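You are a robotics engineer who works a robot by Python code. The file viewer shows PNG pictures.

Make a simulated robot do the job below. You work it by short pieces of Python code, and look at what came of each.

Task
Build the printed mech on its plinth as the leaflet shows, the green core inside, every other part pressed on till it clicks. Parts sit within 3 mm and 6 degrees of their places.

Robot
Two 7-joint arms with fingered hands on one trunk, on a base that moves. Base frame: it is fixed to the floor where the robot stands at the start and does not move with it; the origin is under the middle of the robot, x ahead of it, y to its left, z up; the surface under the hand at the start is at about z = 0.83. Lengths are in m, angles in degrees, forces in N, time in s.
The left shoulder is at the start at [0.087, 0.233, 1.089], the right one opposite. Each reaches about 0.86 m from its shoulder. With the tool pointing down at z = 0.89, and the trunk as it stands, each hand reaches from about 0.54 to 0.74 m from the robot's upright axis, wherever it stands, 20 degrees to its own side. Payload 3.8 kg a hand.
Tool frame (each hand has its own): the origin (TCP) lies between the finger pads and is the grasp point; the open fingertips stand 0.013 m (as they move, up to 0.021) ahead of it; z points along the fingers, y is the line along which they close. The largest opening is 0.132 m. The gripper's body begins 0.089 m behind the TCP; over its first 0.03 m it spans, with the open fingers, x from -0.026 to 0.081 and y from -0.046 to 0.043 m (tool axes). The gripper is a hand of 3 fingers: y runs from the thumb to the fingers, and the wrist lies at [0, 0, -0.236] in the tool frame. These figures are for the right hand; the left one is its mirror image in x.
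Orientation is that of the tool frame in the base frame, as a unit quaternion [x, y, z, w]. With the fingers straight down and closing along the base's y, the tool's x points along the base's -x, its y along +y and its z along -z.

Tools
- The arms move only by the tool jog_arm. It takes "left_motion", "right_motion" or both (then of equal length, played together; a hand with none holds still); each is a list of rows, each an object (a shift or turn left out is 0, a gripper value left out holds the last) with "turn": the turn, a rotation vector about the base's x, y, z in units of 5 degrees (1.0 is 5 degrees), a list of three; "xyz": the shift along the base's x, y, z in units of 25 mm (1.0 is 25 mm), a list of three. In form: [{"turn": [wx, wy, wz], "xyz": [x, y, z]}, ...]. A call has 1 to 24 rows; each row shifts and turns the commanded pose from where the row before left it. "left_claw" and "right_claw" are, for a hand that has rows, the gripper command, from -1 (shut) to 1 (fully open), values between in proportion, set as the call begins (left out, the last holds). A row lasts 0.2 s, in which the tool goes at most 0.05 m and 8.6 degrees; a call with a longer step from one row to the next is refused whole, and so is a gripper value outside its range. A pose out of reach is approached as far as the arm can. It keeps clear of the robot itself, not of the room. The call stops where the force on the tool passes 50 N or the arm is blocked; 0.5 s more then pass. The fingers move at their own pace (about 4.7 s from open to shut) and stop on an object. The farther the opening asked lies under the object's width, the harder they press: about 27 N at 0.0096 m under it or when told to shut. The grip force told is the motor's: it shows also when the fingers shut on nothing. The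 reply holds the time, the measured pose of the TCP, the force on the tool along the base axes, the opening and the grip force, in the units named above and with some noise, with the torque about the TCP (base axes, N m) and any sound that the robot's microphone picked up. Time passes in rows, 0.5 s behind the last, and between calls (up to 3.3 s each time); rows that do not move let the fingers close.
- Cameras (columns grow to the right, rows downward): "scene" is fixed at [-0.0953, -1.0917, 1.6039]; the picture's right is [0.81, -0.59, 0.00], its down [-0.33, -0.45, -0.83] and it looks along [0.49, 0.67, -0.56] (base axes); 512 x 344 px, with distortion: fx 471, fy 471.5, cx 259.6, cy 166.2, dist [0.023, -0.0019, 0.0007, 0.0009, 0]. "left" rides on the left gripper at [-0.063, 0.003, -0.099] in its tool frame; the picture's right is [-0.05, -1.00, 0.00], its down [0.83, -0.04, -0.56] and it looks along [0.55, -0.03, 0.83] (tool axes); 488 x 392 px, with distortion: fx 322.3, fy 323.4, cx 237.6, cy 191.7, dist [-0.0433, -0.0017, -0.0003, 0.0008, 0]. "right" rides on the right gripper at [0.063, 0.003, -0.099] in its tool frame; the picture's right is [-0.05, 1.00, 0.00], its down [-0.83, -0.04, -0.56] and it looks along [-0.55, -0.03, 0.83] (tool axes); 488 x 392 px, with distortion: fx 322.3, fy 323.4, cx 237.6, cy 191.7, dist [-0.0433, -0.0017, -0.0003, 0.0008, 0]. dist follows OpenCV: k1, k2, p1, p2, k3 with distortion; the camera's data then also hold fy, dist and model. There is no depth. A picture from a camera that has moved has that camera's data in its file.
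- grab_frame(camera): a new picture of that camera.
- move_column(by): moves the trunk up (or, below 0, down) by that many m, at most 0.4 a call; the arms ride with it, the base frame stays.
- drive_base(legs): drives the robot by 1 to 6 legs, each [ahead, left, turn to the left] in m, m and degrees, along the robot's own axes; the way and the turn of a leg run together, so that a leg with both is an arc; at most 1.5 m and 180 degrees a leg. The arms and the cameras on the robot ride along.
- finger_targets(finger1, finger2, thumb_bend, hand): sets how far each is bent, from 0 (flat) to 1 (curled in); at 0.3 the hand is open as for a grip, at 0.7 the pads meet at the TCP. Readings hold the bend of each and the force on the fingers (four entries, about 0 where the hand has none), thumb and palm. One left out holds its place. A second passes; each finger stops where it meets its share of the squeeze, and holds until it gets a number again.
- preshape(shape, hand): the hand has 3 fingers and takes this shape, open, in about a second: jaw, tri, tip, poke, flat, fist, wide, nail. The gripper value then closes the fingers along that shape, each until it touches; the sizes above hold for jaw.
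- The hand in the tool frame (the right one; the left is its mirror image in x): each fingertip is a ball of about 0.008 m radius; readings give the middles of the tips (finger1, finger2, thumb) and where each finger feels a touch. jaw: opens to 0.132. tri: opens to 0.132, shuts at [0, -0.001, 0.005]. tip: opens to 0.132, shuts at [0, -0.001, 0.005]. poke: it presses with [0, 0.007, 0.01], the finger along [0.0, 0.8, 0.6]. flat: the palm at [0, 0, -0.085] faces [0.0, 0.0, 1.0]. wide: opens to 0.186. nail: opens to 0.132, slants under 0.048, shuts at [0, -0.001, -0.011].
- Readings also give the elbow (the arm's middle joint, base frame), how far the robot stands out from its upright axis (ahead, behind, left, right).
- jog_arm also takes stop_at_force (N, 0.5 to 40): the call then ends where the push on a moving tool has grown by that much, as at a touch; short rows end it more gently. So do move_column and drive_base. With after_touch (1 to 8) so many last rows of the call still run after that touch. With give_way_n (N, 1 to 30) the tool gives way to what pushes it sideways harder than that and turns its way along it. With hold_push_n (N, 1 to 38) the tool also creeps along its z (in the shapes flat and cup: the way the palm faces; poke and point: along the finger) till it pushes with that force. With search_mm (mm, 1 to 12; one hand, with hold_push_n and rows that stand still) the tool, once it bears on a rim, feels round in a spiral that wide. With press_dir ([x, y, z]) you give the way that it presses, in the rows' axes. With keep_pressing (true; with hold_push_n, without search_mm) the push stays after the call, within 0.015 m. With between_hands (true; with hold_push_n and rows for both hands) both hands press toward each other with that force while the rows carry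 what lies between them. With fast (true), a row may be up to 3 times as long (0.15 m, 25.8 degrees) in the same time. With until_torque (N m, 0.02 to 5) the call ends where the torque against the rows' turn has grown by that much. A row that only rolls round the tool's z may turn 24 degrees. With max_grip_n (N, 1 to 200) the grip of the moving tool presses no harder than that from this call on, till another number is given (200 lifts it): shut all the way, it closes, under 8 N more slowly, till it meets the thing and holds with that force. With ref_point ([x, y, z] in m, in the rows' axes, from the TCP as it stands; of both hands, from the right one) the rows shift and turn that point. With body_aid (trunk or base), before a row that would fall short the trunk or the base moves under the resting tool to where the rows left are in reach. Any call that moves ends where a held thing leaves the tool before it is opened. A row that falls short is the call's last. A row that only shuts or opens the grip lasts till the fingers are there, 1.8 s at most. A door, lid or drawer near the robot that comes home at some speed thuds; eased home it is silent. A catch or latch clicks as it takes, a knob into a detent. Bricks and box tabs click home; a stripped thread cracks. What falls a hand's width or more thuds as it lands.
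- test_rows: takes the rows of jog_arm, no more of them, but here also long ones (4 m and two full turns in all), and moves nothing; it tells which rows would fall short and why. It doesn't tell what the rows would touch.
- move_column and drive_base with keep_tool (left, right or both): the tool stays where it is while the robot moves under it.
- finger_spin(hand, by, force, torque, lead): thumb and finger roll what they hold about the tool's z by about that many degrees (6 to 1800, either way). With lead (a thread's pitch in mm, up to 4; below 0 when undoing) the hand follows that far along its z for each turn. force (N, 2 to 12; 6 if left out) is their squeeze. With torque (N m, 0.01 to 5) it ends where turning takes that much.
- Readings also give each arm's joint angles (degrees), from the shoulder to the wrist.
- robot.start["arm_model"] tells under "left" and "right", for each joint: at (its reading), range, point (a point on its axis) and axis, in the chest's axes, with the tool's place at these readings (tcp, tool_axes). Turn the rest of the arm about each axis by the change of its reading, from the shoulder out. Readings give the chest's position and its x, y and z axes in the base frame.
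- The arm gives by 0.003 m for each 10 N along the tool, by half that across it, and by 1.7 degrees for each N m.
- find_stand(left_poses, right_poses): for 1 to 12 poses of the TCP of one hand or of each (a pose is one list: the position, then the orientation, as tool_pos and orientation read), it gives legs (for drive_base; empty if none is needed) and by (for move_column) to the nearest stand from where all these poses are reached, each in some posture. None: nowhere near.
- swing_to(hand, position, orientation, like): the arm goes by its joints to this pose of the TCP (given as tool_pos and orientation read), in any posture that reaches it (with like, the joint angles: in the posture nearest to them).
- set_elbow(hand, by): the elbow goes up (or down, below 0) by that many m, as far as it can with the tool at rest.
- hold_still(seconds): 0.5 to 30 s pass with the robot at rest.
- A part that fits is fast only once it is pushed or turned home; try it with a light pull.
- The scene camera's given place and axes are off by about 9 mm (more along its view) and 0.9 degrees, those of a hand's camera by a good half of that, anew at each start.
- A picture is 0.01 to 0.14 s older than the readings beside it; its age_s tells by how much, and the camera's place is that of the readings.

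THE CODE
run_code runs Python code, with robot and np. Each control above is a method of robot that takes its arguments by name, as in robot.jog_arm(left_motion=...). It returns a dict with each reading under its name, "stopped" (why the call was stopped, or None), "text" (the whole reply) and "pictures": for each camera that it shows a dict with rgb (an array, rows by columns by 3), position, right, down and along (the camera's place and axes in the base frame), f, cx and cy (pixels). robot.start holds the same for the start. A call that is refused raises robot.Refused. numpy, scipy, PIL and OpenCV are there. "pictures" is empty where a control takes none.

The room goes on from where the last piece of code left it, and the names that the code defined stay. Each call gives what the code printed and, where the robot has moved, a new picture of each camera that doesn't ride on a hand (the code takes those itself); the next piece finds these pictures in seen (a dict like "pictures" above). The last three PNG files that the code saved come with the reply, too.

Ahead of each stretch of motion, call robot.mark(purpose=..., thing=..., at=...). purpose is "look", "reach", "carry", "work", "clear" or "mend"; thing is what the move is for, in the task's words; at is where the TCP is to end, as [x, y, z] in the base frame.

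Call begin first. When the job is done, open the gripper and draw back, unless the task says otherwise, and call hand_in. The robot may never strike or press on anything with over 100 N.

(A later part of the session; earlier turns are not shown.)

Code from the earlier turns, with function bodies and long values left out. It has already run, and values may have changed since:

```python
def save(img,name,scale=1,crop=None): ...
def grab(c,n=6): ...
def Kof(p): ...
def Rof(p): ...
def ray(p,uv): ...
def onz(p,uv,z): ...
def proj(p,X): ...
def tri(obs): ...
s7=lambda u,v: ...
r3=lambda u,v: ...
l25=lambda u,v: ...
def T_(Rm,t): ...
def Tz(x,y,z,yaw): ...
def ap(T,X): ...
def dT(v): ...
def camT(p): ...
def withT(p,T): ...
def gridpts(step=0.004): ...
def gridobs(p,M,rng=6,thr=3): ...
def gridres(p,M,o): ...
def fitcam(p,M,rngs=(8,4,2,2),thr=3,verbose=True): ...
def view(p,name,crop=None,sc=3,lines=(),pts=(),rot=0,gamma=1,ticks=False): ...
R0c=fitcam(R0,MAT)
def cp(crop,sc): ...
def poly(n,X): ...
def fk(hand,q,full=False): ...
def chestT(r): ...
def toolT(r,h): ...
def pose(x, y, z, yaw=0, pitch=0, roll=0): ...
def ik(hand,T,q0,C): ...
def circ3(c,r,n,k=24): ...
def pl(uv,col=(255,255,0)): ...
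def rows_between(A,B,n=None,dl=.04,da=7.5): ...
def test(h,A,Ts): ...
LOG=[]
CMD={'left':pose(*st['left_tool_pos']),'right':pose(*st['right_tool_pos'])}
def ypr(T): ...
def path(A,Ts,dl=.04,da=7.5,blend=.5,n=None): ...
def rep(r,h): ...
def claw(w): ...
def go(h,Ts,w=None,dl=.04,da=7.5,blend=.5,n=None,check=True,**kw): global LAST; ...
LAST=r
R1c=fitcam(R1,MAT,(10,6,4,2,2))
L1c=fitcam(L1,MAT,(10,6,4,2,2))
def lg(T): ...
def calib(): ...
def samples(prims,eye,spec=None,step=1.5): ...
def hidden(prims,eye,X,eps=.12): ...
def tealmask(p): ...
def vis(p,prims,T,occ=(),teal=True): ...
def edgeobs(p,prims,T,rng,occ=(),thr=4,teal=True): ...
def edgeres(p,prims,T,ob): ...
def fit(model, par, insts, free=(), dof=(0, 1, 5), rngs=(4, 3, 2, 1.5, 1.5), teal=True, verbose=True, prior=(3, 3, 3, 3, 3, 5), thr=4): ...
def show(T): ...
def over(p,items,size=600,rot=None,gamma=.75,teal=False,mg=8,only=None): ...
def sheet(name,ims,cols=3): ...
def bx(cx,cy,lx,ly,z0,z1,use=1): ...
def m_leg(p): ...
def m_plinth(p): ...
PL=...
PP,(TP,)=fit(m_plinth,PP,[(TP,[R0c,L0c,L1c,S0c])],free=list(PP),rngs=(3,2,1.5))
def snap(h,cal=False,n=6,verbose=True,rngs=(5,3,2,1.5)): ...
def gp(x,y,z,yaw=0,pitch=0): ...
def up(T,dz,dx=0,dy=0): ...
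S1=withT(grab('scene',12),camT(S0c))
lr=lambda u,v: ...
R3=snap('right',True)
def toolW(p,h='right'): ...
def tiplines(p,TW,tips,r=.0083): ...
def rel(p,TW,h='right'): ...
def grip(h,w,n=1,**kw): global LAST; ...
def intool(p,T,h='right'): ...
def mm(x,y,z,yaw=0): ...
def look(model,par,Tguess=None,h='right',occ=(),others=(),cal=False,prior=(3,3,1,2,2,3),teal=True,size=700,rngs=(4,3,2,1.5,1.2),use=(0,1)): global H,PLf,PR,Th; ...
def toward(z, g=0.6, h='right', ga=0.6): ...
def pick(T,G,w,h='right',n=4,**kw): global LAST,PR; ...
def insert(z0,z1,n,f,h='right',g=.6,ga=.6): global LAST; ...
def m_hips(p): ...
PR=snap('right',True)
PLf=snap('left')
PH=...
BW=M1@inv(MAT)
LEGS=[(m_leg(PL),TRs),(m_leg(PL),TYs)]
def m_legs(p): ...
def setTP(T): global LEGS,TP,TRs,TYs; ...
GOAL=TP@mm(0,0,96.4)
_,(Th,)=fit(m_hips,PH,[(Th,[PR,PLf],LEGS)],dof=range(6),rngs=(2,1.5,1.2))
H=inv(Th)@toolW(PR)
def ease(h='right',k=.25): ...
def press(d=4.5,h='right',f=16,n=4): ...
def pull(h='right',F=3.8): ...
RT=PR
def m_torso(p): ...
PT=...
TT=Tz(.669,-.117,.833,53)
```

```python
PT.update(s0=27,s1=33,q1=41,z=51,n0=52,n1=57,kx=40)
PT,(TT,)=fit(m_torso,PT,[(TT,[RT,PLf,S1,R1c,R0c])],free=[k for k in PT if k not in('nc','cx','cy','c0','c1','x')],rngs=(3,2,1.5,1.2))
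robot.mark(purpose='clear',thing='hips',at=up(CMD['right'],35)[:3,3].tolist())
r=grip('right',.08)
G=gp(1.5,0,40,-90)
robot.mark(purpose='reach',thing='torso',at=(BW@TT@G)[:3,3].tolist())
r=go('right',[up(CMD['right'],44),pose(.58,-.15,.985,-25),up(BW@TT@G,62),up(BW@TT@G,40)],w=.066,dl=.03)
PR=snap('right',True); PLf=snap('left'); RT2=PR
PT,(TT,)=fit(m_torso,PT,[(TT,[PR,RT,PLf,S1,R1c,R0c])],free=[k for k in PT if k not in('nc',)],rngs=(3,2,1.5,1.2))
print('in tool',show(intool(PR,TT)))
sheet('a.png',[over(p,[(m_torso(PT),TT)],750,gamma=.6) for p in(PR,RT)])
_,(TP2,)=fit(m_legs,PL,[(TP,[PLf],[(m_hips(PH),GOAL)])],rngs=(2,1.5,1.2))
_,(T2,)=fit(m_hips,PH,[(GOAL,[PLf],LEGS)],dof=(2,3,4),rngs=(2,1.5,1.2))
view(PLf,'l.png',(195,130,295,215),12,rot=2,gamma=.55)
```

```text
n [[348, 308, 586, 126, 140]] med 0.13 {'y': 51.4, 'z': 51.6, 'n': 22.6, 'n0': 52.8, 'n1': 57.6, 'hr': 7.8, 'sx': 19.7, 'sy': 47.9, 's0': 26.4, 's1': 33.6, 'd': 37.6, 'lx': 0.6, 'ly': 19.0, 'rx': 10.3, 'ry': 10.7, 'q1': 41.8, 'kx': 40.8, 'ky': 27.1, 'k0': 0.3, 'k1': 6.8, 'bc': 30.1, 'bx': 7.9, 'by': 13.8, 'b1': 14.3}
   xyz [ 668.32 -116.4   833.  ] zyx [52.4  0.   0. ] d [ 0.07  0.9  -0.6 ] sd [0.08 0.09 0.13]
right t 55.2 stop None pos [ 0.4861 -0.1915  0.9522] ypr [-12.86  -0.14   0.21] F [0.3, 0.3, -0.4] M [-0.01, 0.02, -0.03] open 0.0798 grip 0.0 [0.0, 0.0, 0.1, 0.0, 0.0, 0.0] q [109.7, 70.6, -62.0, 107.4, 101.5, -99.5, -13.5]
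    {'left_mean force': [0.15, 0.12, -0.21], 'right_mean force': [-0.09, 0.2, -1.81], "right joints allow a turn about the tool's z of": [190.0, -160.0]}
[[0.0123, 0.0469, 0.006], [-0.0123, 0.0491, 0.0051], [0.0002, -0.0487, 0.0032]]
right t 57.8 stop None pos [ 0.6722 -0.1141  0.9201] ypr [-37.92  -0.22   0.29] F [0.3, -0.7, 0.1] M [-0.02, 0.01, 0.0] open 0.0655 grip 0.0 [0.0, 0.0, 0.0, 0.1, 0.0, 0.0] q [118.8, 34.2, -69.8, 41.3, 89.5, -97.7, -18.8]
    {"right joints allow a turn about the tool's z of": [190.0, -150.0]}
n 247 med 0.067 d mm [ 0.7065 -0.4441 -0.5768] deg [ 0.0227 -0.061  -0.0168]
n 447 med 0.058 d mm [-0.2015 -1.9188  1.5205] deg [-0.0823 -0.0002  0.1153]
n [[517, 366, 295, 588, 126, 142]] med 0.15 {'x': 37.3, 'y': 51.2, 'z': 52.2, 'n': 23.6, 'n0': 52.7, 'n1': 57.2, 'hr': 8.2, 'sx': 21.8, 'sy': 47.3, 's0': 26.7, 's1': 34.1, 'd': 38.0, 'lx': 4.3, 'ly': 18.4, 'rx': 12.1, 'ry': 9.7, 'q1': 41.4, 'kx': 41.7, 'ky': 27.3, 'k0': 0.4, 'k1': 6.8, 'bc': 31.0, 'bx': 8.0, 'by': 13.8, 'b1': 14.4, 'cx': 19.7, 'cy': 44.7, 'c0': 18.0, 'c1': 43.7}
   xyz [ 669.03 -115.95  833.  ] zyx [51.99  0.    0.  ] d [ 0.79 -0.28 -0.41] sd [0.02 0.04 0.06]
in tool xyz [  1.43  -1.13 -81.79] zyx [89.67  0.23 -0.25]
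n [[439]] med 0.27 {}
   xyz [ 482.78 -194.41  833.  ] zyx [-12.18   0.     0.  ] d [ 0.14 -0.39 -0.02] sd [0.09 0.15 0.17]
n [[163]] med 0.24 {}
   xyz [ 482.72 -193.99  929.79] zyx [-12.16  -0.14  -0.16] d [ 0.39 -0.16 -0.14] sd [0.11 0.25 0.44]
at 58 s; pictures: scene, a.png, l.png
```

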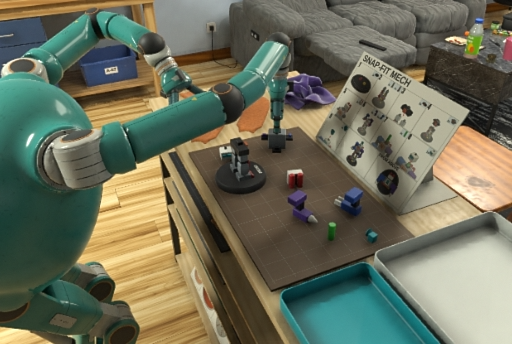

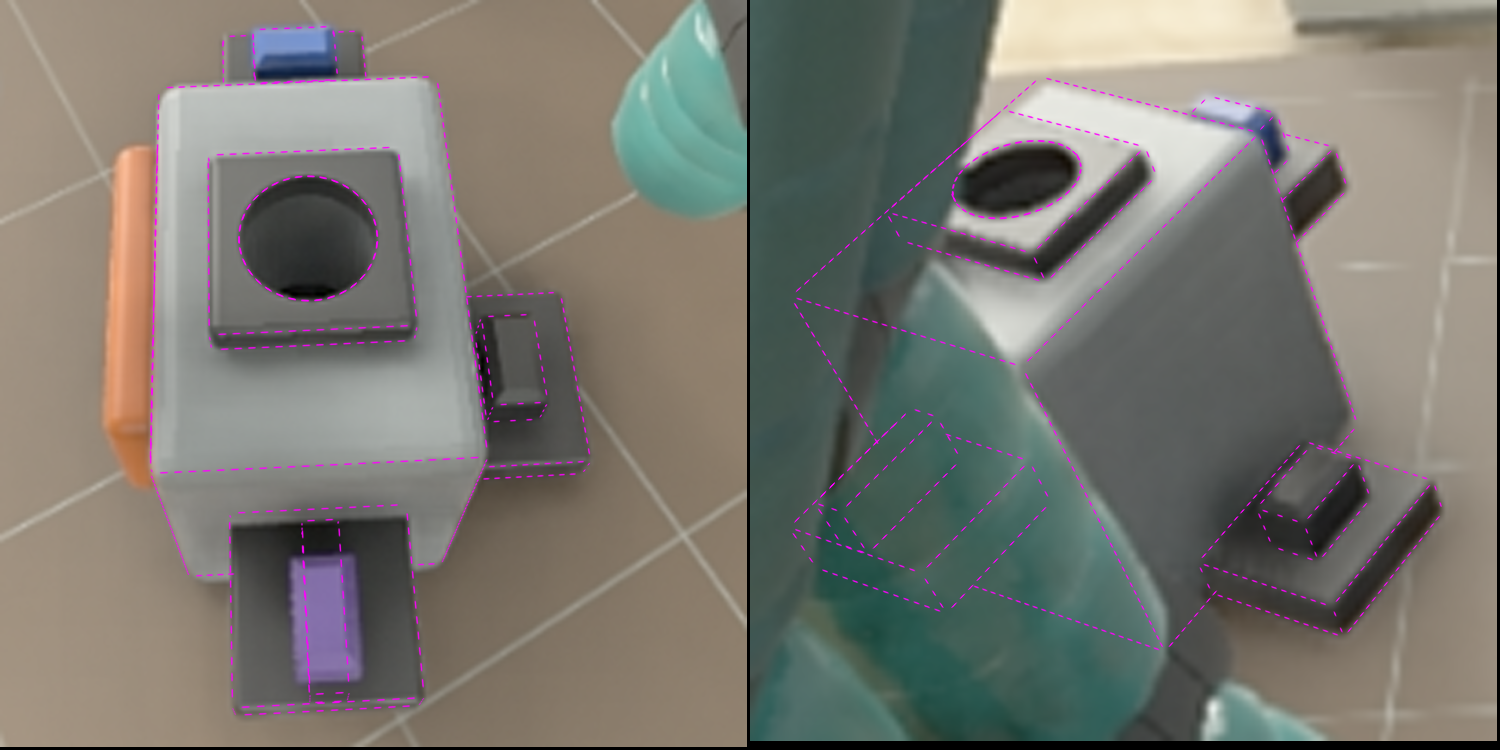

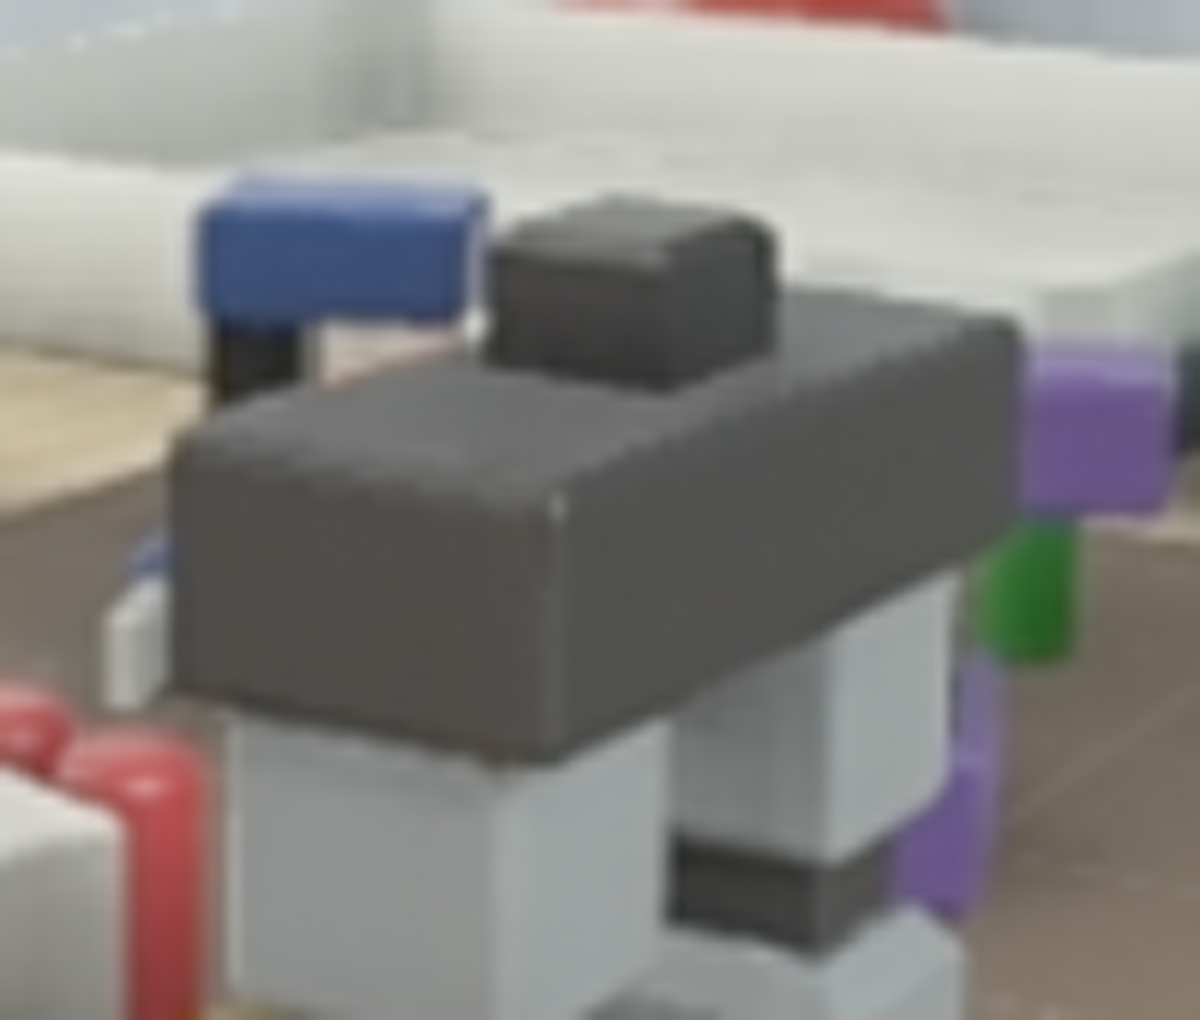

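```python
PT.update(lx=8,ly=14,rx=14,ry=8,cx=24,cy=33,c1=41,c0=15,d=37,q1=41.5)
PT,(TT,)=fit(m_torso,PT,[(TT,[RT2,RT,PLf,S1,R1c,R0c])],free=[k for k in PT if k not in('nc','lx','ly','rx','ry')],rngs=(3,2,1.5,1.2))
sheet('b.png',[over(p,[(m_torso(PT),TT)],750,gamma=.6) for p in(RT2,RT)])
G=gp(2.8,0,37,-90)
r=pick(TT,G,.054,n=5)
GOAL=TP@mm(0,0,96.5+18)
look(m_torso,PT,TT,prior=(3,3,.5,2,2,5))
```

```text
n [[515, 362, 292, 591, 128, 143]] med 0.16 {'x': 37.3, 'y': 51.2, 'z': 52.2, 'n': 23.6, 'n0': 52.7, 'n1': 57.2, 'hr': 8.2, 'sx': 21.8, 'sy': 47.2, 's0': 26.7, 's1': 34.1, 'd': 38.0, 'q1': 40.2, 'kx': 41.7, 'ky': 27.3, 'k0': 0.4, 'k1': 6.7, 'bc': 31.0, 'bx': 8.0, 'by': 13.8, 'b1': 14.4, 'cx': 25.4, 'cy': 33.4, 'c0': 15.2, 'c1': 29.3}
   xyz [ 669.03 -115.96  833.  ] zyx [51.99  0.    0.  ] d [-0.01 -0.01 -0.  ] sd [0.02 0.04 0.06]
right t 59.1 stop None pos [ 0.6748 -0.1107  0.8741] ypr [-37.92  -0.22   0.29] F [0.0, 0.7, -0.1] M [-0.01, 0.02, 0.03] open 0.0545 grip 0.0 [0.0, 0.1, 0.0, 0.0, 0.0, 0.1] q [114.7, 33.3, -71.4, 42.0, 89.0, -93.0, -18.4]
    {"right joints allow a turn about the tool's z of": [190.0, -150.0]}
grasp error (tool axes) [-0.6857 -1.1456 -1.3767] [ 0.306  -0.2142  0.3533]
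right t 60.4 stop None pos [ 0.6757 -0.1127  0.8745] ypr [-38.43  -0.22   0.29] F [0.8, 1.1, 0.9] M [-0.04, 0.03, 0.02] open 0.0401 grip 26.8 [12.4, 12.3, 0.0, 0.1, 24.6, 0.0] q [114.7, 33.4, -71.4, 42.1, 89.0, -93.0, -18.0]
    {'left_mean force': [-0.07, 0.12, 0.02], 'right_mean force': [0.26, 0.11, 0.09], 'right_touch': [[0.011, 0.0214, 0.0053], [-0.0119, 0.0213, 0.0053], [-0.0007, -0.0225, 0.0031]], "right joints allow a turn about the tool's z of": [190.0, -150.0]}
[[0.0115, 0.0283, 0.0052], [-0.0116, 0.0271, 0.0054], [-0.0003, -0.0271, 0.0033]]
n 168 med 0.064 d mm [-0.5933 -0.7913 -0.807 ] deg [-0.007   0.0212  0.0007]
n 429 med 0.057 d mm [-0.2012 -1.9467  1.5349] deg [-0.1084  0.0039  0.0965]
n [[417, 273]] med 0.19 {}
   xyz [ 669.01 -115.99  832.73] zyx [51.99  0.5   0.18] d [-0.03 -0.   -0.27  0.18  0.5   0.  ] sd [0.05 0.07 0.06 0.09 0.06 0.06]
in tool xyz [ -0.22  -3.2  -36.47] zyx [90.14  0.81 -0.04]
vs goal xyz [ 165.68  115.49 -114.77] zyx [64.15  0.5   0.18]
at 60 s; pictures: scene, b.png, a.png
```

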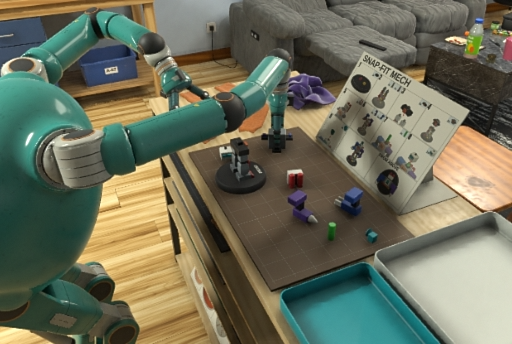

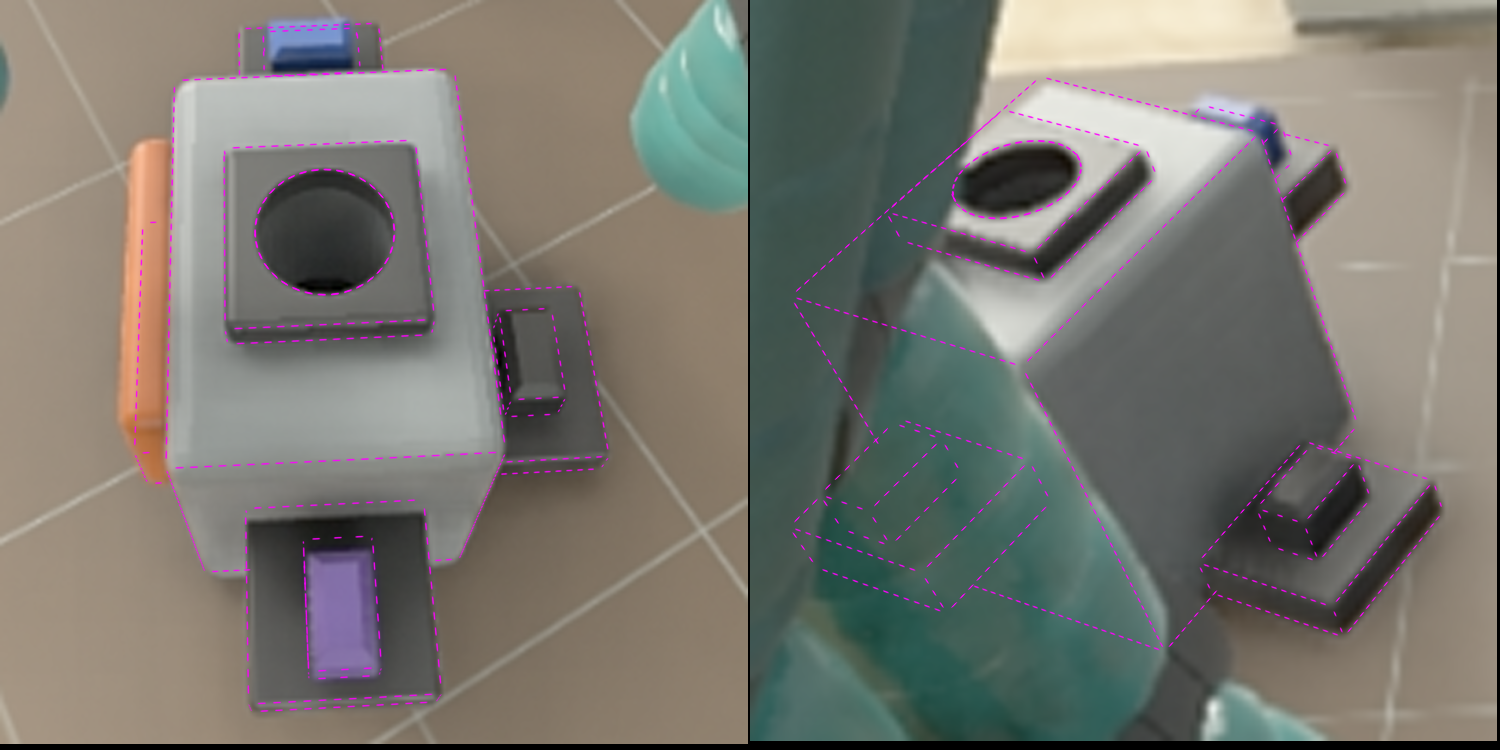

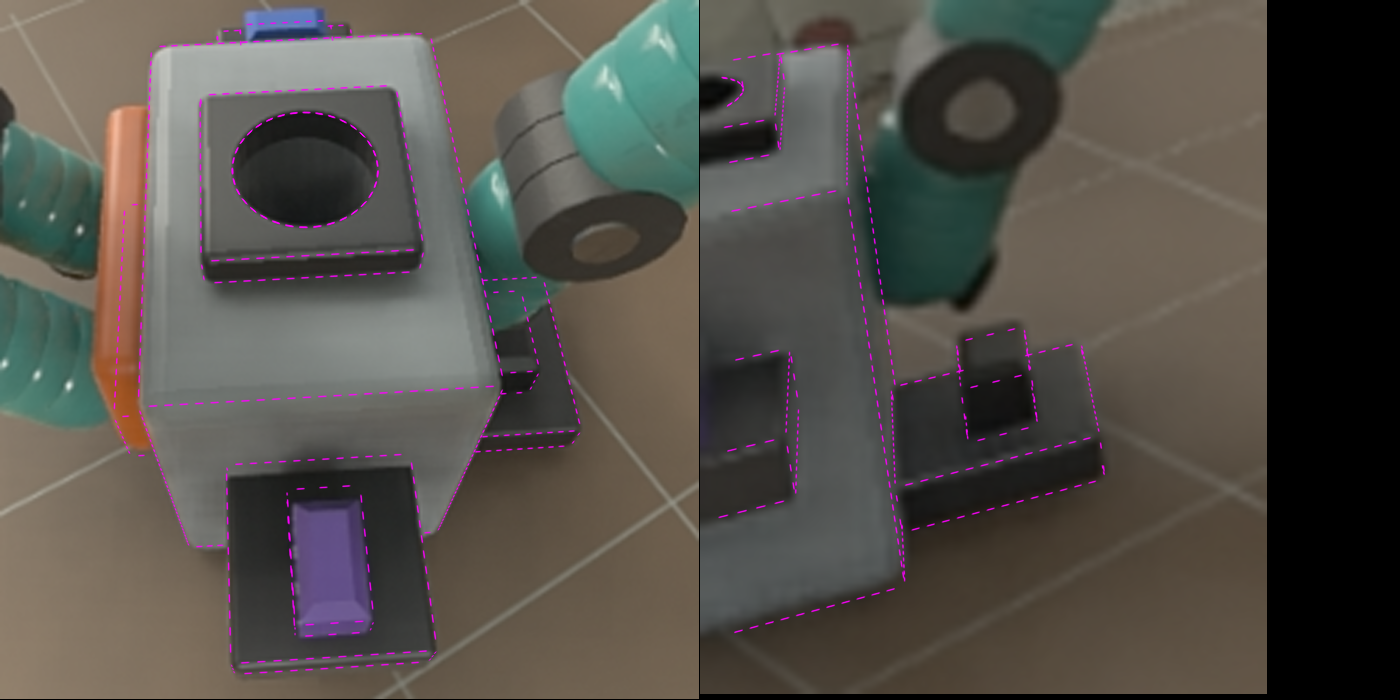

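```python
PT.update(lx=7,ly=12,rx=12,ry=7,q1=41.3,c1=43,cx=24.8)
PH.update(z=17.3,x=29,y=67.3)
def shift(prims,dx,dy,dz):
    o=[]
    for b in prims:
        if b[0]=='b': o.append(('b',b[1]+dx,b[2]+dx,b[3]+dy,b[4]+dy,b[5]+dz,b[6]+dz)+tuple(b[7:]))
        else:
            d=[dx,dy,dz]; ax=b[1]; oo=[i for i in range(3) if i!=ax]
            o.append(('c',ax,b[2]+d[oo[0]],b[3]+d[oo[1]],b[4],b[5]+d[ax],b[6]+d[ax])+tuple(b[7:]))
    return o
BUILT=m_legs(PL)+shift(m_hips(PH),0,0,96.6)
def refit(extra=(),pics=None,dof=(0,1,5)):
    _,(T,)=fit(lambda p:BUILT,{},[(TP,pics or [PR,PLf],list(extra))],rngs=(3,2,1.5,1.2),dof=dof); return T
robot.mark(purpose='carry',thing='torso',at=(BW@GOAL@H)[:3,3].tolist())
r=go('right',[up(CMD['right'],45,-5),BW@GOAL@mm(75,25,30,22)@H,up(BW@GOAL@H,28),up(BW@GOAL@H,13)],dl=.035,da=8)
look(m_torso,PT,occ=[(BUILT,TP)],cal=True)
T=refit([(m_torso(PT),Th)])
view(PR,'r.png',sc=2,rot=2,gamma=.7)
```

```text
right t 63.0 stop None pos [ 0.4876 -0.1927  1.0032] ypr [-102.5    -0.2     1.04] F [0.2, 0.1, -0.1] M [0.01, -0.01, -0.02] open 0.0399 grip 27.0 [12.5, 12.6, 0.1, 0.0, 25.3, 0.1] q [120.9, 72.3, -68.6, 104.6, 107.1, -100.2, 74.6]
    {'right_touch': [[0.0129, 0.0216, 0.0051], [-0.0112, 0.0217, 0.0053], [-0.0001, -0.022, 0.0028]], "right joints allow a turn about the tool's z of": [100.0, -250.0]}
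n 443 med 0.113 d mm [ 0.3716 -0.069   1.4151] deg [-0.1569 -0.0076  0.0569]
n 481 med 0.059 d mm [-0.1436 -1.966   1.4844] deg [-0.1121 -0.      0.0766]
n [[400, 355]] med 0.25 {}
   xyz [ 482.24 -195.44  960.43] zyx [-12.13  -0.23  -0.27] d [-0.02 -0.14  0.29 -0.27  0.02  0.02] sd [0.05 0.07 0.06 0.09 0.07 0.08]
in tool xyz [ -0.08  -3.22 -36.18] zyx [90.16  0.82 -0.3 ]
vs goal xyz [-0.17 -1.52 12.93] zyx [ 0.03 -0.23 -0.27]
n [[119, 626]] med 0.27 {}
   xyz [ 482.74 -194.14  833.  ] zyx [-12.09   0.     0.  ] d [ 0.04 -0.14  0.07] sd [0.06 0.06 0.13]
at 63 s; pictures: scene, a.png, r.png
```

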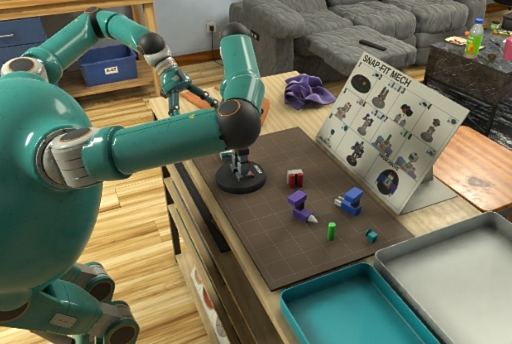

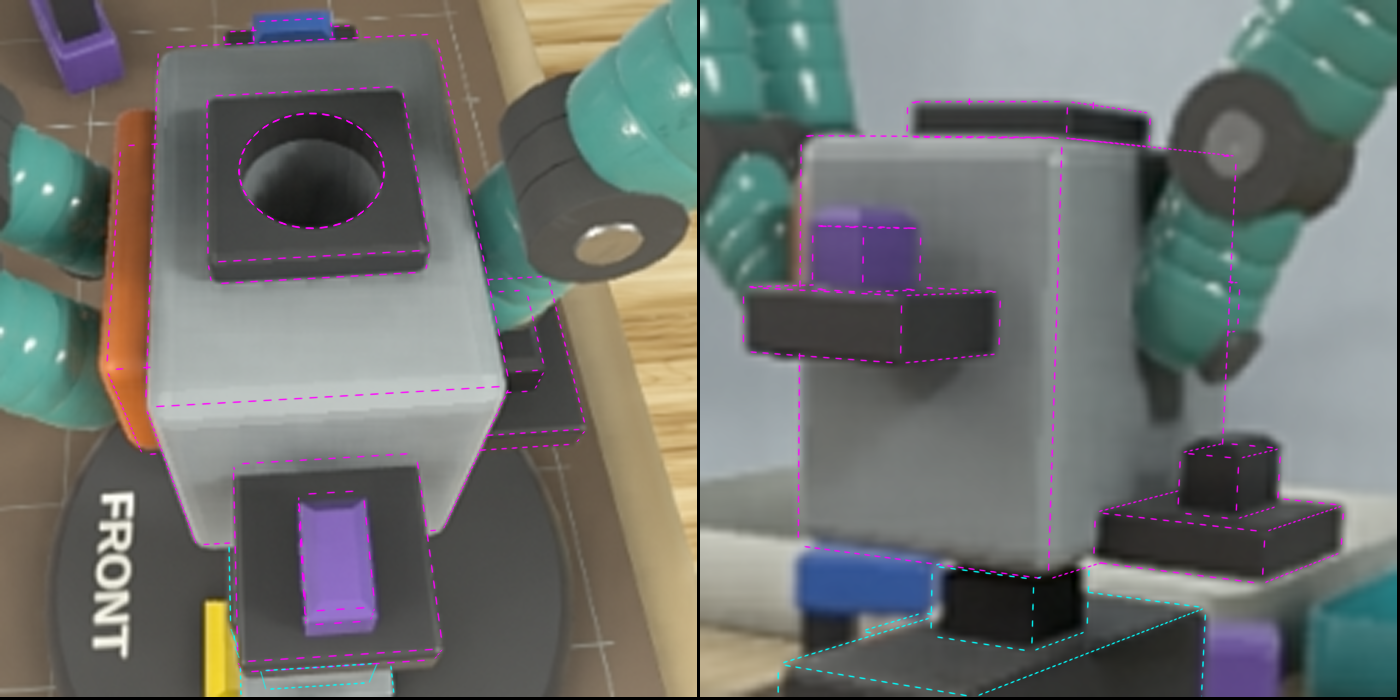

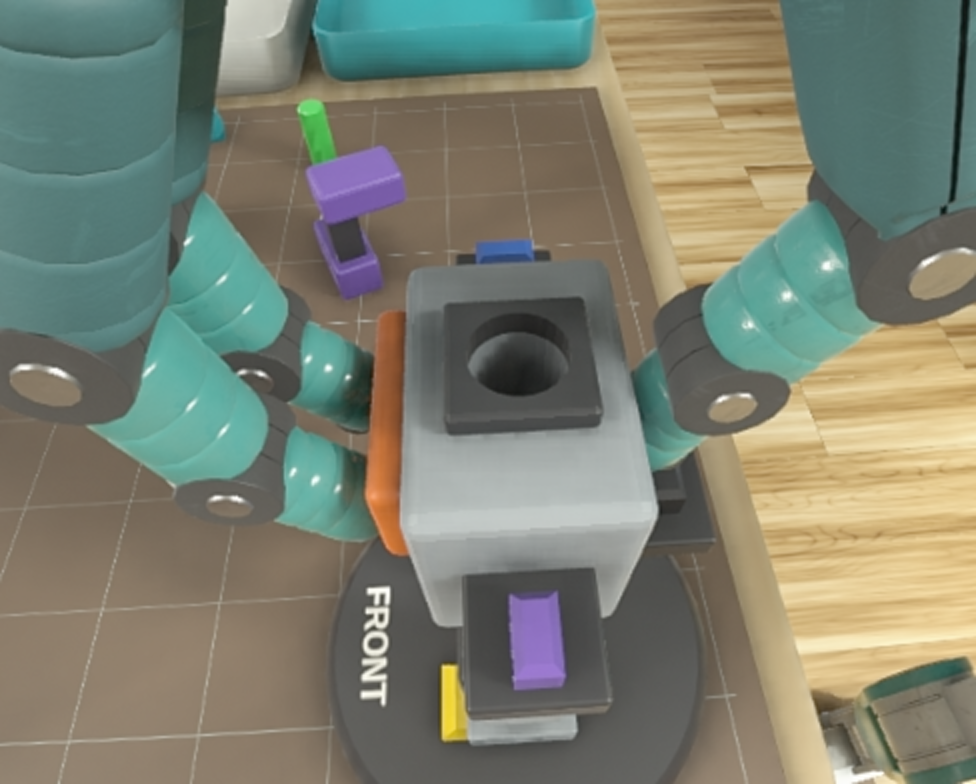

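```python
setTP(T); GOAL=TP@mm(0,0,114.6); RT3,LT3,TT3=PR,PLf,Th
robot.mark(purpose='work',thing='torso: press onto the hips',at=(BW@GOAL@H)[:3,3].tolist())
r=insert(11.5,-1,6,6,g=.75)
look(m_torso,PT,occ=[(BUILT,TP)],rngs=(3,2,1.5,1.2))
```

```text
right t 64.6 stop stopped in row 6 (right hand): the force on the tool changed by as much as was asked; the commanded pose now lies on the row's line, as far along as the tool got pos [ 0.4896 -0.1926  0.9977] ypr [-102.34    0.      0.73] F [-0.8, -0.4, 0.5] M [0.0, 0.06, -0.03] open 0.0399 grip 27.0 [12.6, 12.8, 0.0, 0.0, 25.9, 0.0] q [120.4, 71.7, -68.6, 104.2, 106.7, -100.0, 74.4]
    {'right_touch': [[0.0115, 0.0213, 0.0042], [-0.0119, 0.0215, 0.0056], [-0.0008, -0.0222, 0.0027]], "right joints allow a turn about the tool's z of": [100.0, -250.0], 'stopped in row 6 (right hand)': "the force on the tool changed by as much as was asked; the commanded pose now lies on the row's line, as far along as the tool got"}
n 445 med 0.108 d mm [-0.1394 -0.5572 -0.855 ] deg [0.0106 0.0679 0.1037]
n 488 med 0.06 d mm [-0.1733 -1.9833  1.5295] deg [-0.1143 -0.0067  0.0917]
n [[409, 339]] med 0.21 {}
   xyz [ 484.16 -193.42  956.32] zyx [-12.02   0.21  -0.43] d [-0.07 -0.1  -0.03 -0.12  0.24 -0.05] sd [0.05 0.07 0.05 0.09 0.06 0.07]
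in tool xyz [  0.02  -3.29 -36.2 ] zyx [90.1   1.06 -0.43]
vs goal xyz [1.24 1.   8.72] zyx [ 0.07  0.21 -0.43]
at 65 s; pictures: scene, a.png
```

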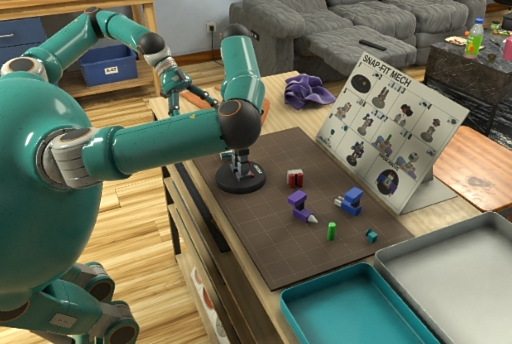

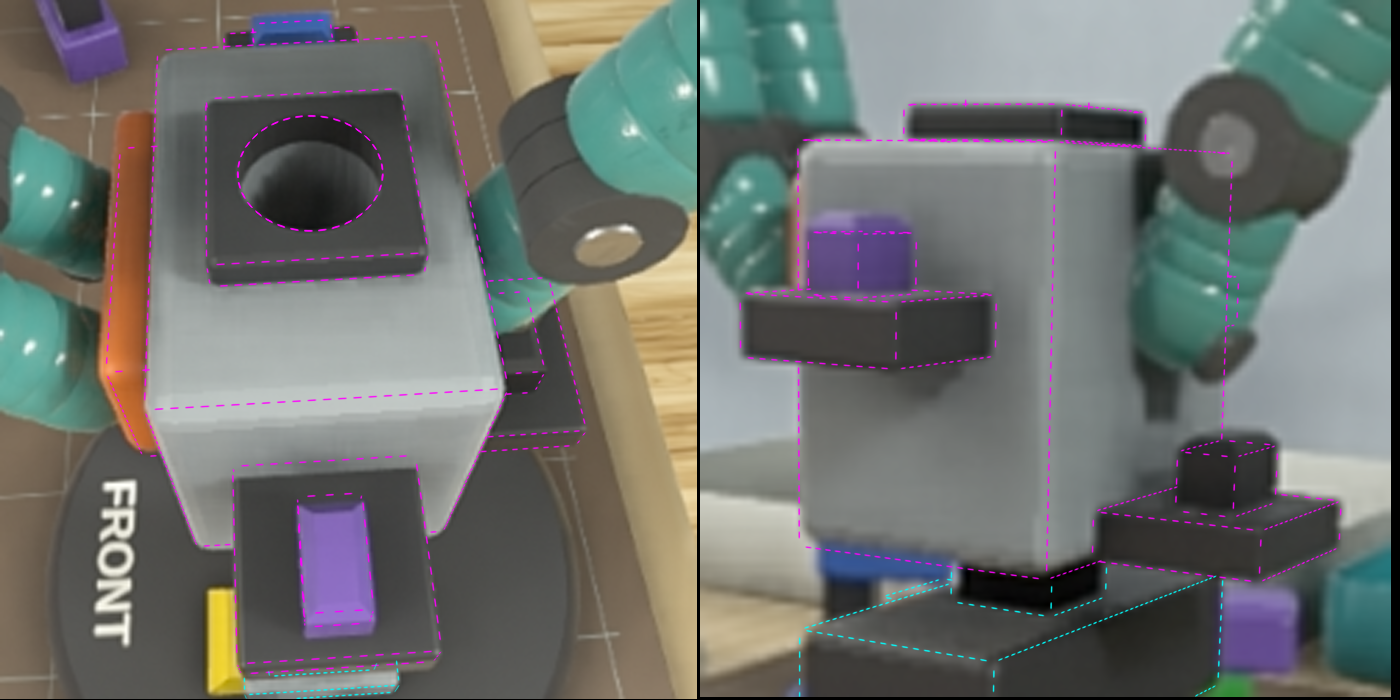

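```python
def insert(z0,z1,n,f,h='right',g=.6,ga=.6):
    global LAST
    A=toward(z0,g,h,ga); B=toward(z1,g,h,ga)
    rows=rows_between(CMD[h],A,2)+rows_between(A,B,n)
    r=robot.jog_arm(**{h+'_motion':rows},stop_at_force=f); LAST=r; LOG.append(r['text'])
    if r['stopped']: B[2,3]=r[h+'_tool_pos'][2]
    CMD[h]=B; rep(r,h); return r
r=insert(8.7,-1,5,6,g=.85)
look(m_torso,PT,occ=[(BUILT,TP)],rngs=(3,2,1.5,1.2)); print(CMD['right'][:3,3])
```

```text
right t 66.4 stop None pos [ 0.4889 -0.1918  0.9906] ypr [-102.5    -0.53    1.16] F [-0.6, -0.9, 0.6] M [-0.03, 0.03, 0.01] open 0.0399 grip 26.7 [12.6, 12.9, 0.0, 0.0, 25.8, 0.0] q [119.3, 72.3, -68.5, 105.5, 106.1, -98.7, 74.8]
    {'right_touch': [[0.0105, 0.0217, 0.0052], [-0.0126, 0.0222, 0.0047], [-0.0001, -0.0208, 0.0029]], "right joints allow a turn about the tool's z of": [100.0, -250.0]}
n 455 med 0.108 d mm [-0.2433 -0.1818  0.9751] deg [-0.0541 -0.0486 -0.114 ]
n 489 med 0.05 d mm [-0.1142 -1.9684  1.5067] deg [-0.1106  0.0001  0.0992]
n [[408, 446]] med 0.22 {}
   xyz [ 482.89 -193.77  948.06] zyx [-12.06   0.07  -0.14] d [-0.03 -0.12  0.09 -0.19  0.06  0.  ] sd [0.05 0.06 0.04 0.08 0.06 0.07]
in tool xyz [  0.14  -3.32 -36.12] zyx [90.11  1.13 -0.62]
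vs goal xyz [0.08 0.39 0.46] zyx [ 0.03  0.07 -0.14]
[ 0.4883 -0.1933  0.988 ]
at 66 s; pictures: scene, a.png
```

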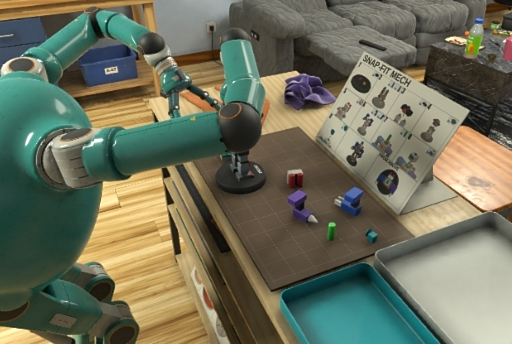

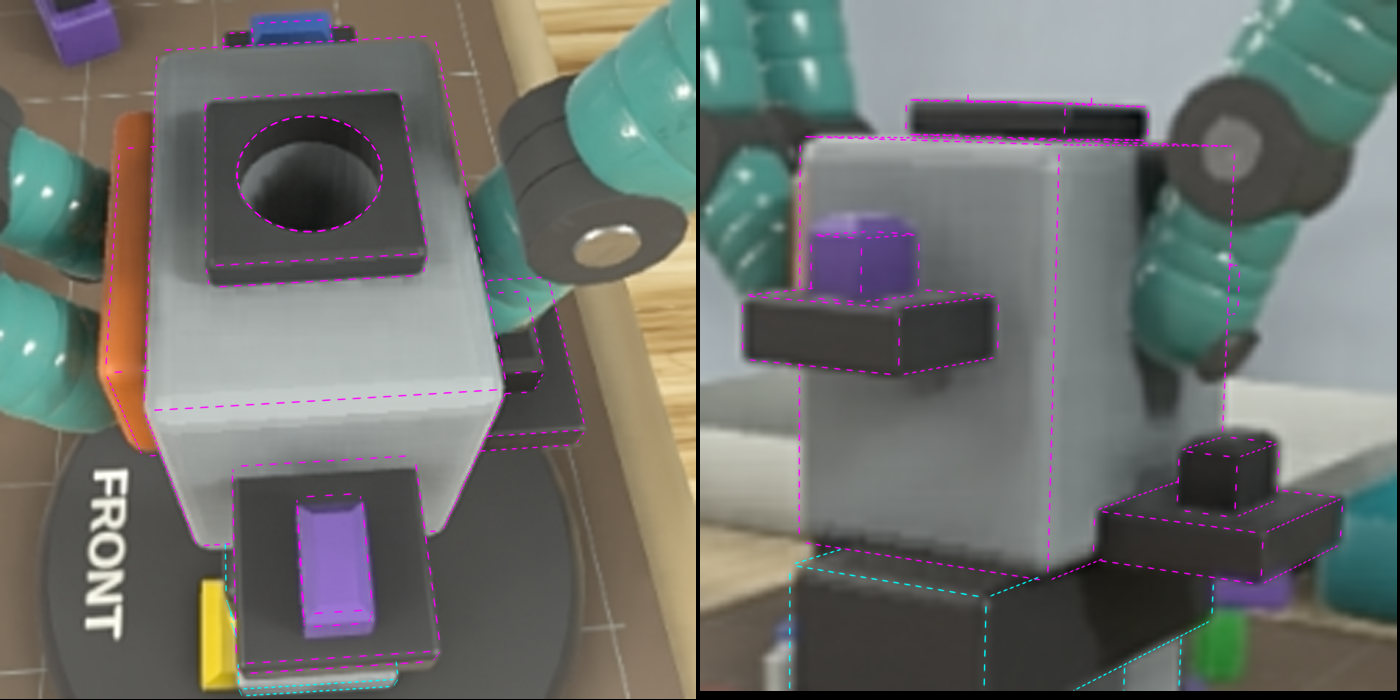

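```python
r=press(10,f=24,n=6)
if r.get('heard'): r=pull(F=3)
look(m_torso,PT,occ=[(BUILT,TP)],rngs=(3,2,1.5,1.2))
def m_pack(p): return [bx(0,0,p['x'],p['y'],0,p['z']),('c',2,-p['tx'],p['ty'],p['r'],p['t0'],p['t1']),('c',2,-p['tx'],-p['ty'],p['r'],p['t0'],p['t1'])]
PB=dict(x=19,y=38,z=38,tx=17,ty=11,r=7.5,t0=8,t1=41)
TB=Tz(.5875,-.2993,.833,65)
PB,(TB,)=fit(m_pack,PB,[(TB,[R0c,L1c,R3,RT,S1])],free=list(PB))
sheet('b.png',[over(p,[(m_pack(PB),TB)],520) for p in(R0c,L1c,R3,RT,S1)])
```

```text
right t 68.1 stop None pos [ 0.488  -0.1918  0.9875] ypr [-102.58   -0.72    1.31] F [0.3, -0.7, 14.8] M [-0.04, 0.02, 0.01] open 0.0405 grip 27.2 [14.4, 15.0, 0.0, 0.0, 28.6, 0.0] q [118.8, 72.5, -68.4, 105.9, 105.7, -98.3, 74.9]
    {'right_touch': [[0.0103, 0.0222, 0.0044], [-0.0118, 0.0214, 0.0041], [0.0003, -0.022, 0.0026]], "right joints allow a turn about the tool's z of": [100.0, -250.0], 'heard': 'snap'}
right t 68.9 stop None pos [ 0.4883 -0.1926  0.9871] ypr [-102.5    -0.41    0.77] F [0.7, 0.0, 0.2] M [0.01, 0.01, 0.0] open 0.0405 grip 27.2 [13.4, 14.0, 0.0, 0.1, 27.1, 0.0] q [119.0, 72.3, -68.3, 105.5, 106.1, -98.9, 74.8]
    {'right_touch': [[0.0112, 0.0215, 0.0047], [-0.0126, 0.0215, 0.0061], [0.0007, -0.0222, 0.0037]], "right joints allow a turn about the tool's z of": [100.0, -250.0]}
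n 446 med 0.101 d mm [-0.3004  0.7082 -1.1789] deg [-0.0081  0.0402 -0.0013]
n 479 med 0.06 d mm [ 0.7939 -0.1355  0.4759] deg [-0.1107 -0.0067  0.0889]
n [[404, 453]] med 0.25 {}
   xyz [ 482.49 -193.96  946.86] zyx [-12.     0.03   0.05] d [ 0.09  0.15  0.05  0.27 -0.29  0.1 ] sd [0.05 0.06 0.04 0.08 0.06 0.07]
in tool xyz [ -0.01  -3.22 -36.07] zyx [90.21  0.83 -0.34]
vs goal xyz [-0.28  0.11 -0.74] zyx [0.09 0.03 0.05]
n [[290, 264, 266, 255, 300]] med 0.19 {'x': 19.5, 'y': 39.4, 'z': 37.1, 'tx': 17.0, 'ty': 10.9, 'r': 7.9, 't0': -0.2, 't1': 39.8}
   xyz [ 590.82 -298.35  833.  ] zyx [63.18  0.    0.  ] d [ 2.26 -2.6  -1.82] sd [0.05 0.05 0.16]
at 69 s; pictures: scene, a.png, b.png
```

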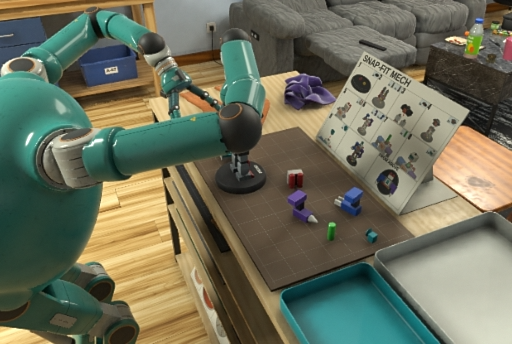

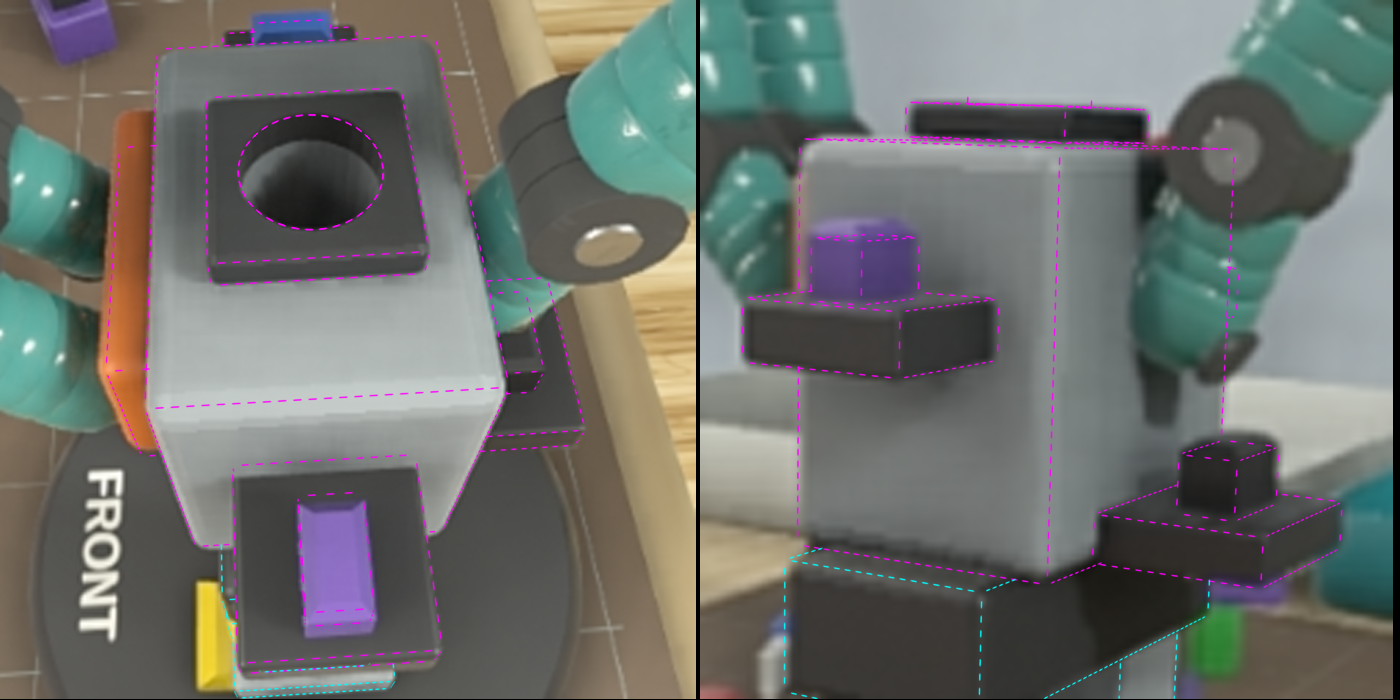

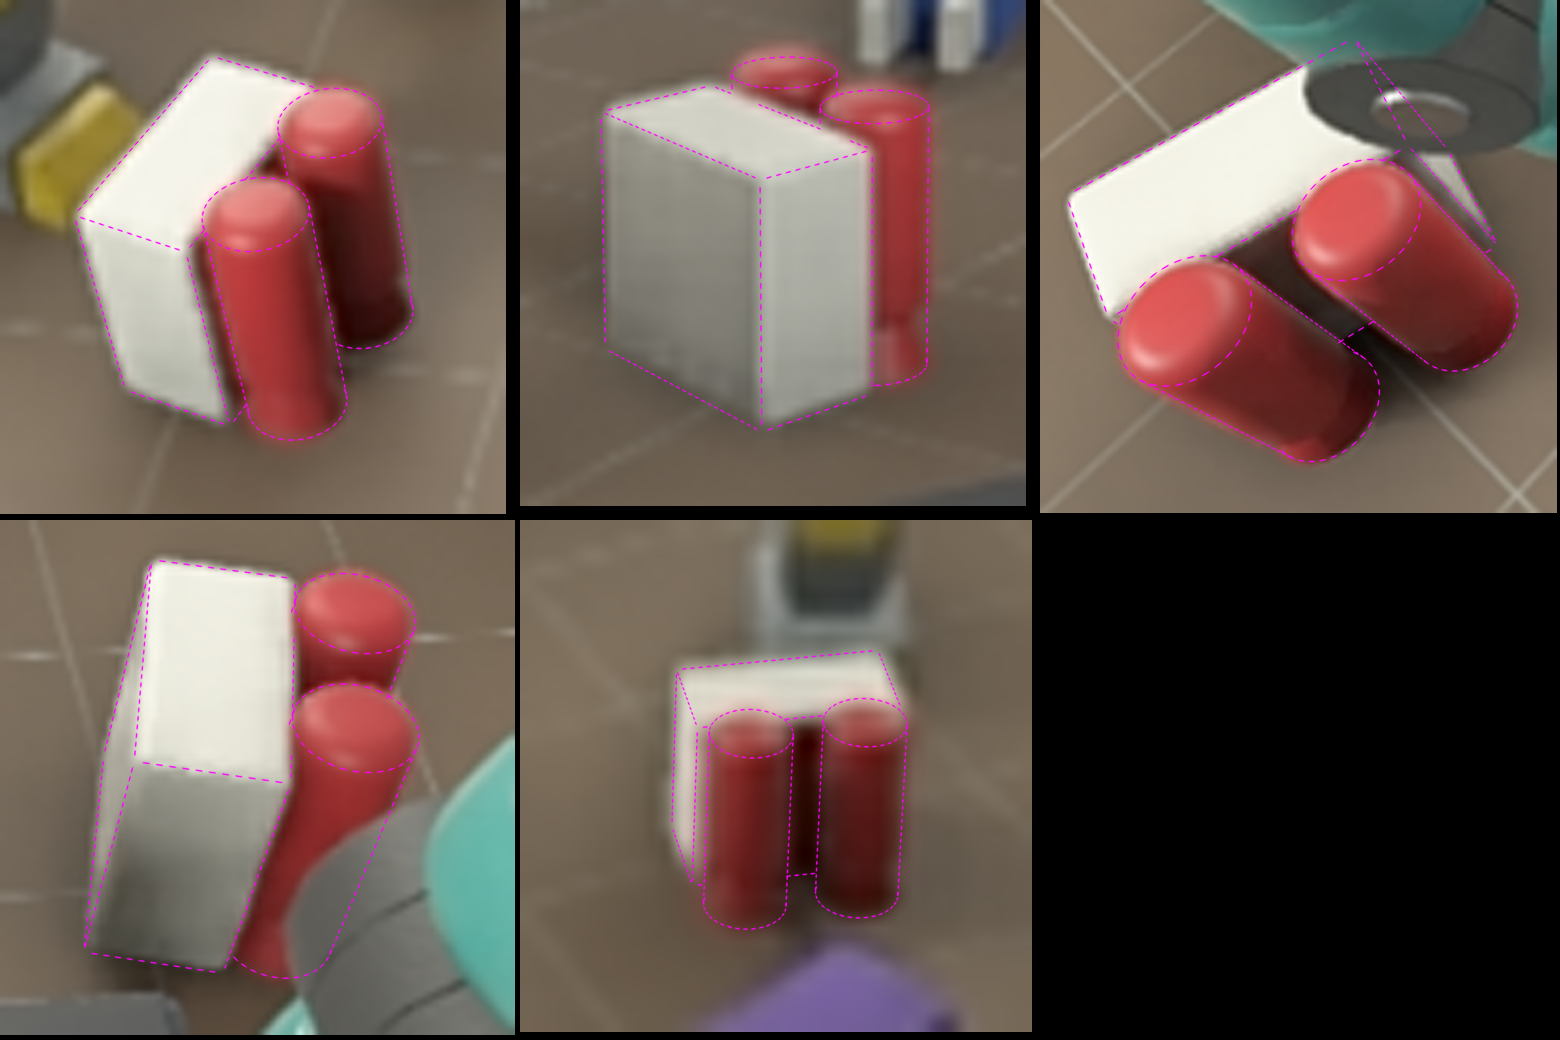

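```python
r=go('right',[up(CMD['right'],1.6)],n=1)
assert r['right_wrist_force'][2]<-1.2
ZT=113.9
BUILT=m_legs(PL)+shift(m_hips(PH),0,0,96.6)+shift(m_torso(PT),0,0,ZT)
robot.mark(purpose='clear',thing='torso',at=up(CMD['right'],45)[:3,3].tolist())
r=grip('right',.06)
G=gp(-8.3,0,31,4.5)
robot.mark(purpose='reach',thing='backpack',at=(BW@TB@G)[:3,3].tolist())
r=go('right',[up(CMD['right'],50),pose(.55,-.265,1.035,-30),pose(.585,-.30,.97,40),up(BW@TB@G,36)],w=.064,dl=.035,da=8.2)
PR=snap('right',True); PLf=snap('left'); RB=PR
PB,(TB,)=fit(m_pack,PB,[(TB,[PR,R0c,L1c,R3,RT,PLf])],free=list(PB),rngs=(3,2,1.5,1.2))
print('in tool',show(intool(PR,TB)))
sheet('a.png',[over(PR,[(m_pack(PB),TB)],700),over(PLf,[(BUILT,TP)],700)])
```

```text
right t 69.3 stop None pos [ 0.4884 -0.1928  0.9874] ypr [-102.43   -0.25    0.79] F [0.5, -0.3, -3.7] M [0.01, -0.02, -0.01] open 0.0404 grip 26.9 [13.0, 13.4, 0.0, 0.1, 26.1, 0.1] q [119.0, 72.2, -68.3, 105.4, 106.2, -99.0, 74.7]
    {'right_touch': [[0.0122, 0.0216, 0.0043], [-0.0124, 0.0221, 0.005], [0.0001, -0.0222, 0.003]], "right joints allow a turn about the tool's z of": [100.0, -250.0]}
right t 70.5 stop None pos [ 0.4877 -0.1916  0.9912] ypr [-102.5    -0.41    0.77] F [0.3, 0.4, -0.1] M [-0.01, 0.0, -0.01] open 0.0592 grip 0.1 [0.0, 0.1, 0.0, 0.0, 0.1, 0.0] q [119.2, 72.2, -68.2, 105.3, 106.3, -99.1, 74.7]
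    {'left_mean force': [0.1, 0.02, 0.31], 'right_mean force': [-0.09, -0.13, -1.85], "right joints allow a turn about the tool's z of": [100.0, -250.0]}
[[0.0122, 0.0373, 0.0054], [-0.0119, 0.0365, 0.0053], [0.0001, -0.038, 0.0045]]
right t 75.8 stop None pos [ 0.5908 -0.3002  0.9059] ypr [67.09 -0.13  0.22] F [0.4, 1.5, -0.4] M [-0.01, -0.01, 0.0] open 0.0635 grip 0.0 [0.0, 0.0, 0.0, 0.1, 0.1, 0.0] q [105.8, 70.5, -67.2, 80.8, 94.7, -95.3, -122.1]
    {"right joints allow a turn about the tool's z of": [290.0, -50.0]}
n 553 med 0.076 d mm [ 1.3606 -0.7461 -0.4291] deg [ 0.117   0.0237 -0.0552]
n 463 med 0.055 d mm [ 0.7261 -0.3399  0.5004] deg [-0.0954 -0.001   0.0826]
n [[245, 291, 257, 255, 231, 244]] med 0.23 {'x': 19.4, 'y': 39.6, 'z': 37.1, 'tx': 16.9, 'ty': 11.0, 'r': 8.0, 't0': -0.0, 't1': 38.6}
   xyz [ 590.69 -298.3   833.  ] zyx [63.1  0.   0. ] d [-0.01  0.13 -0.08] sd [0.05 0.03 0.11]
in tool xyz [  5.64  -2.49 -67.17] zyx [-4.32 -0.26 -0.2 ]
at 76 s; pictures: scene, a.png
```

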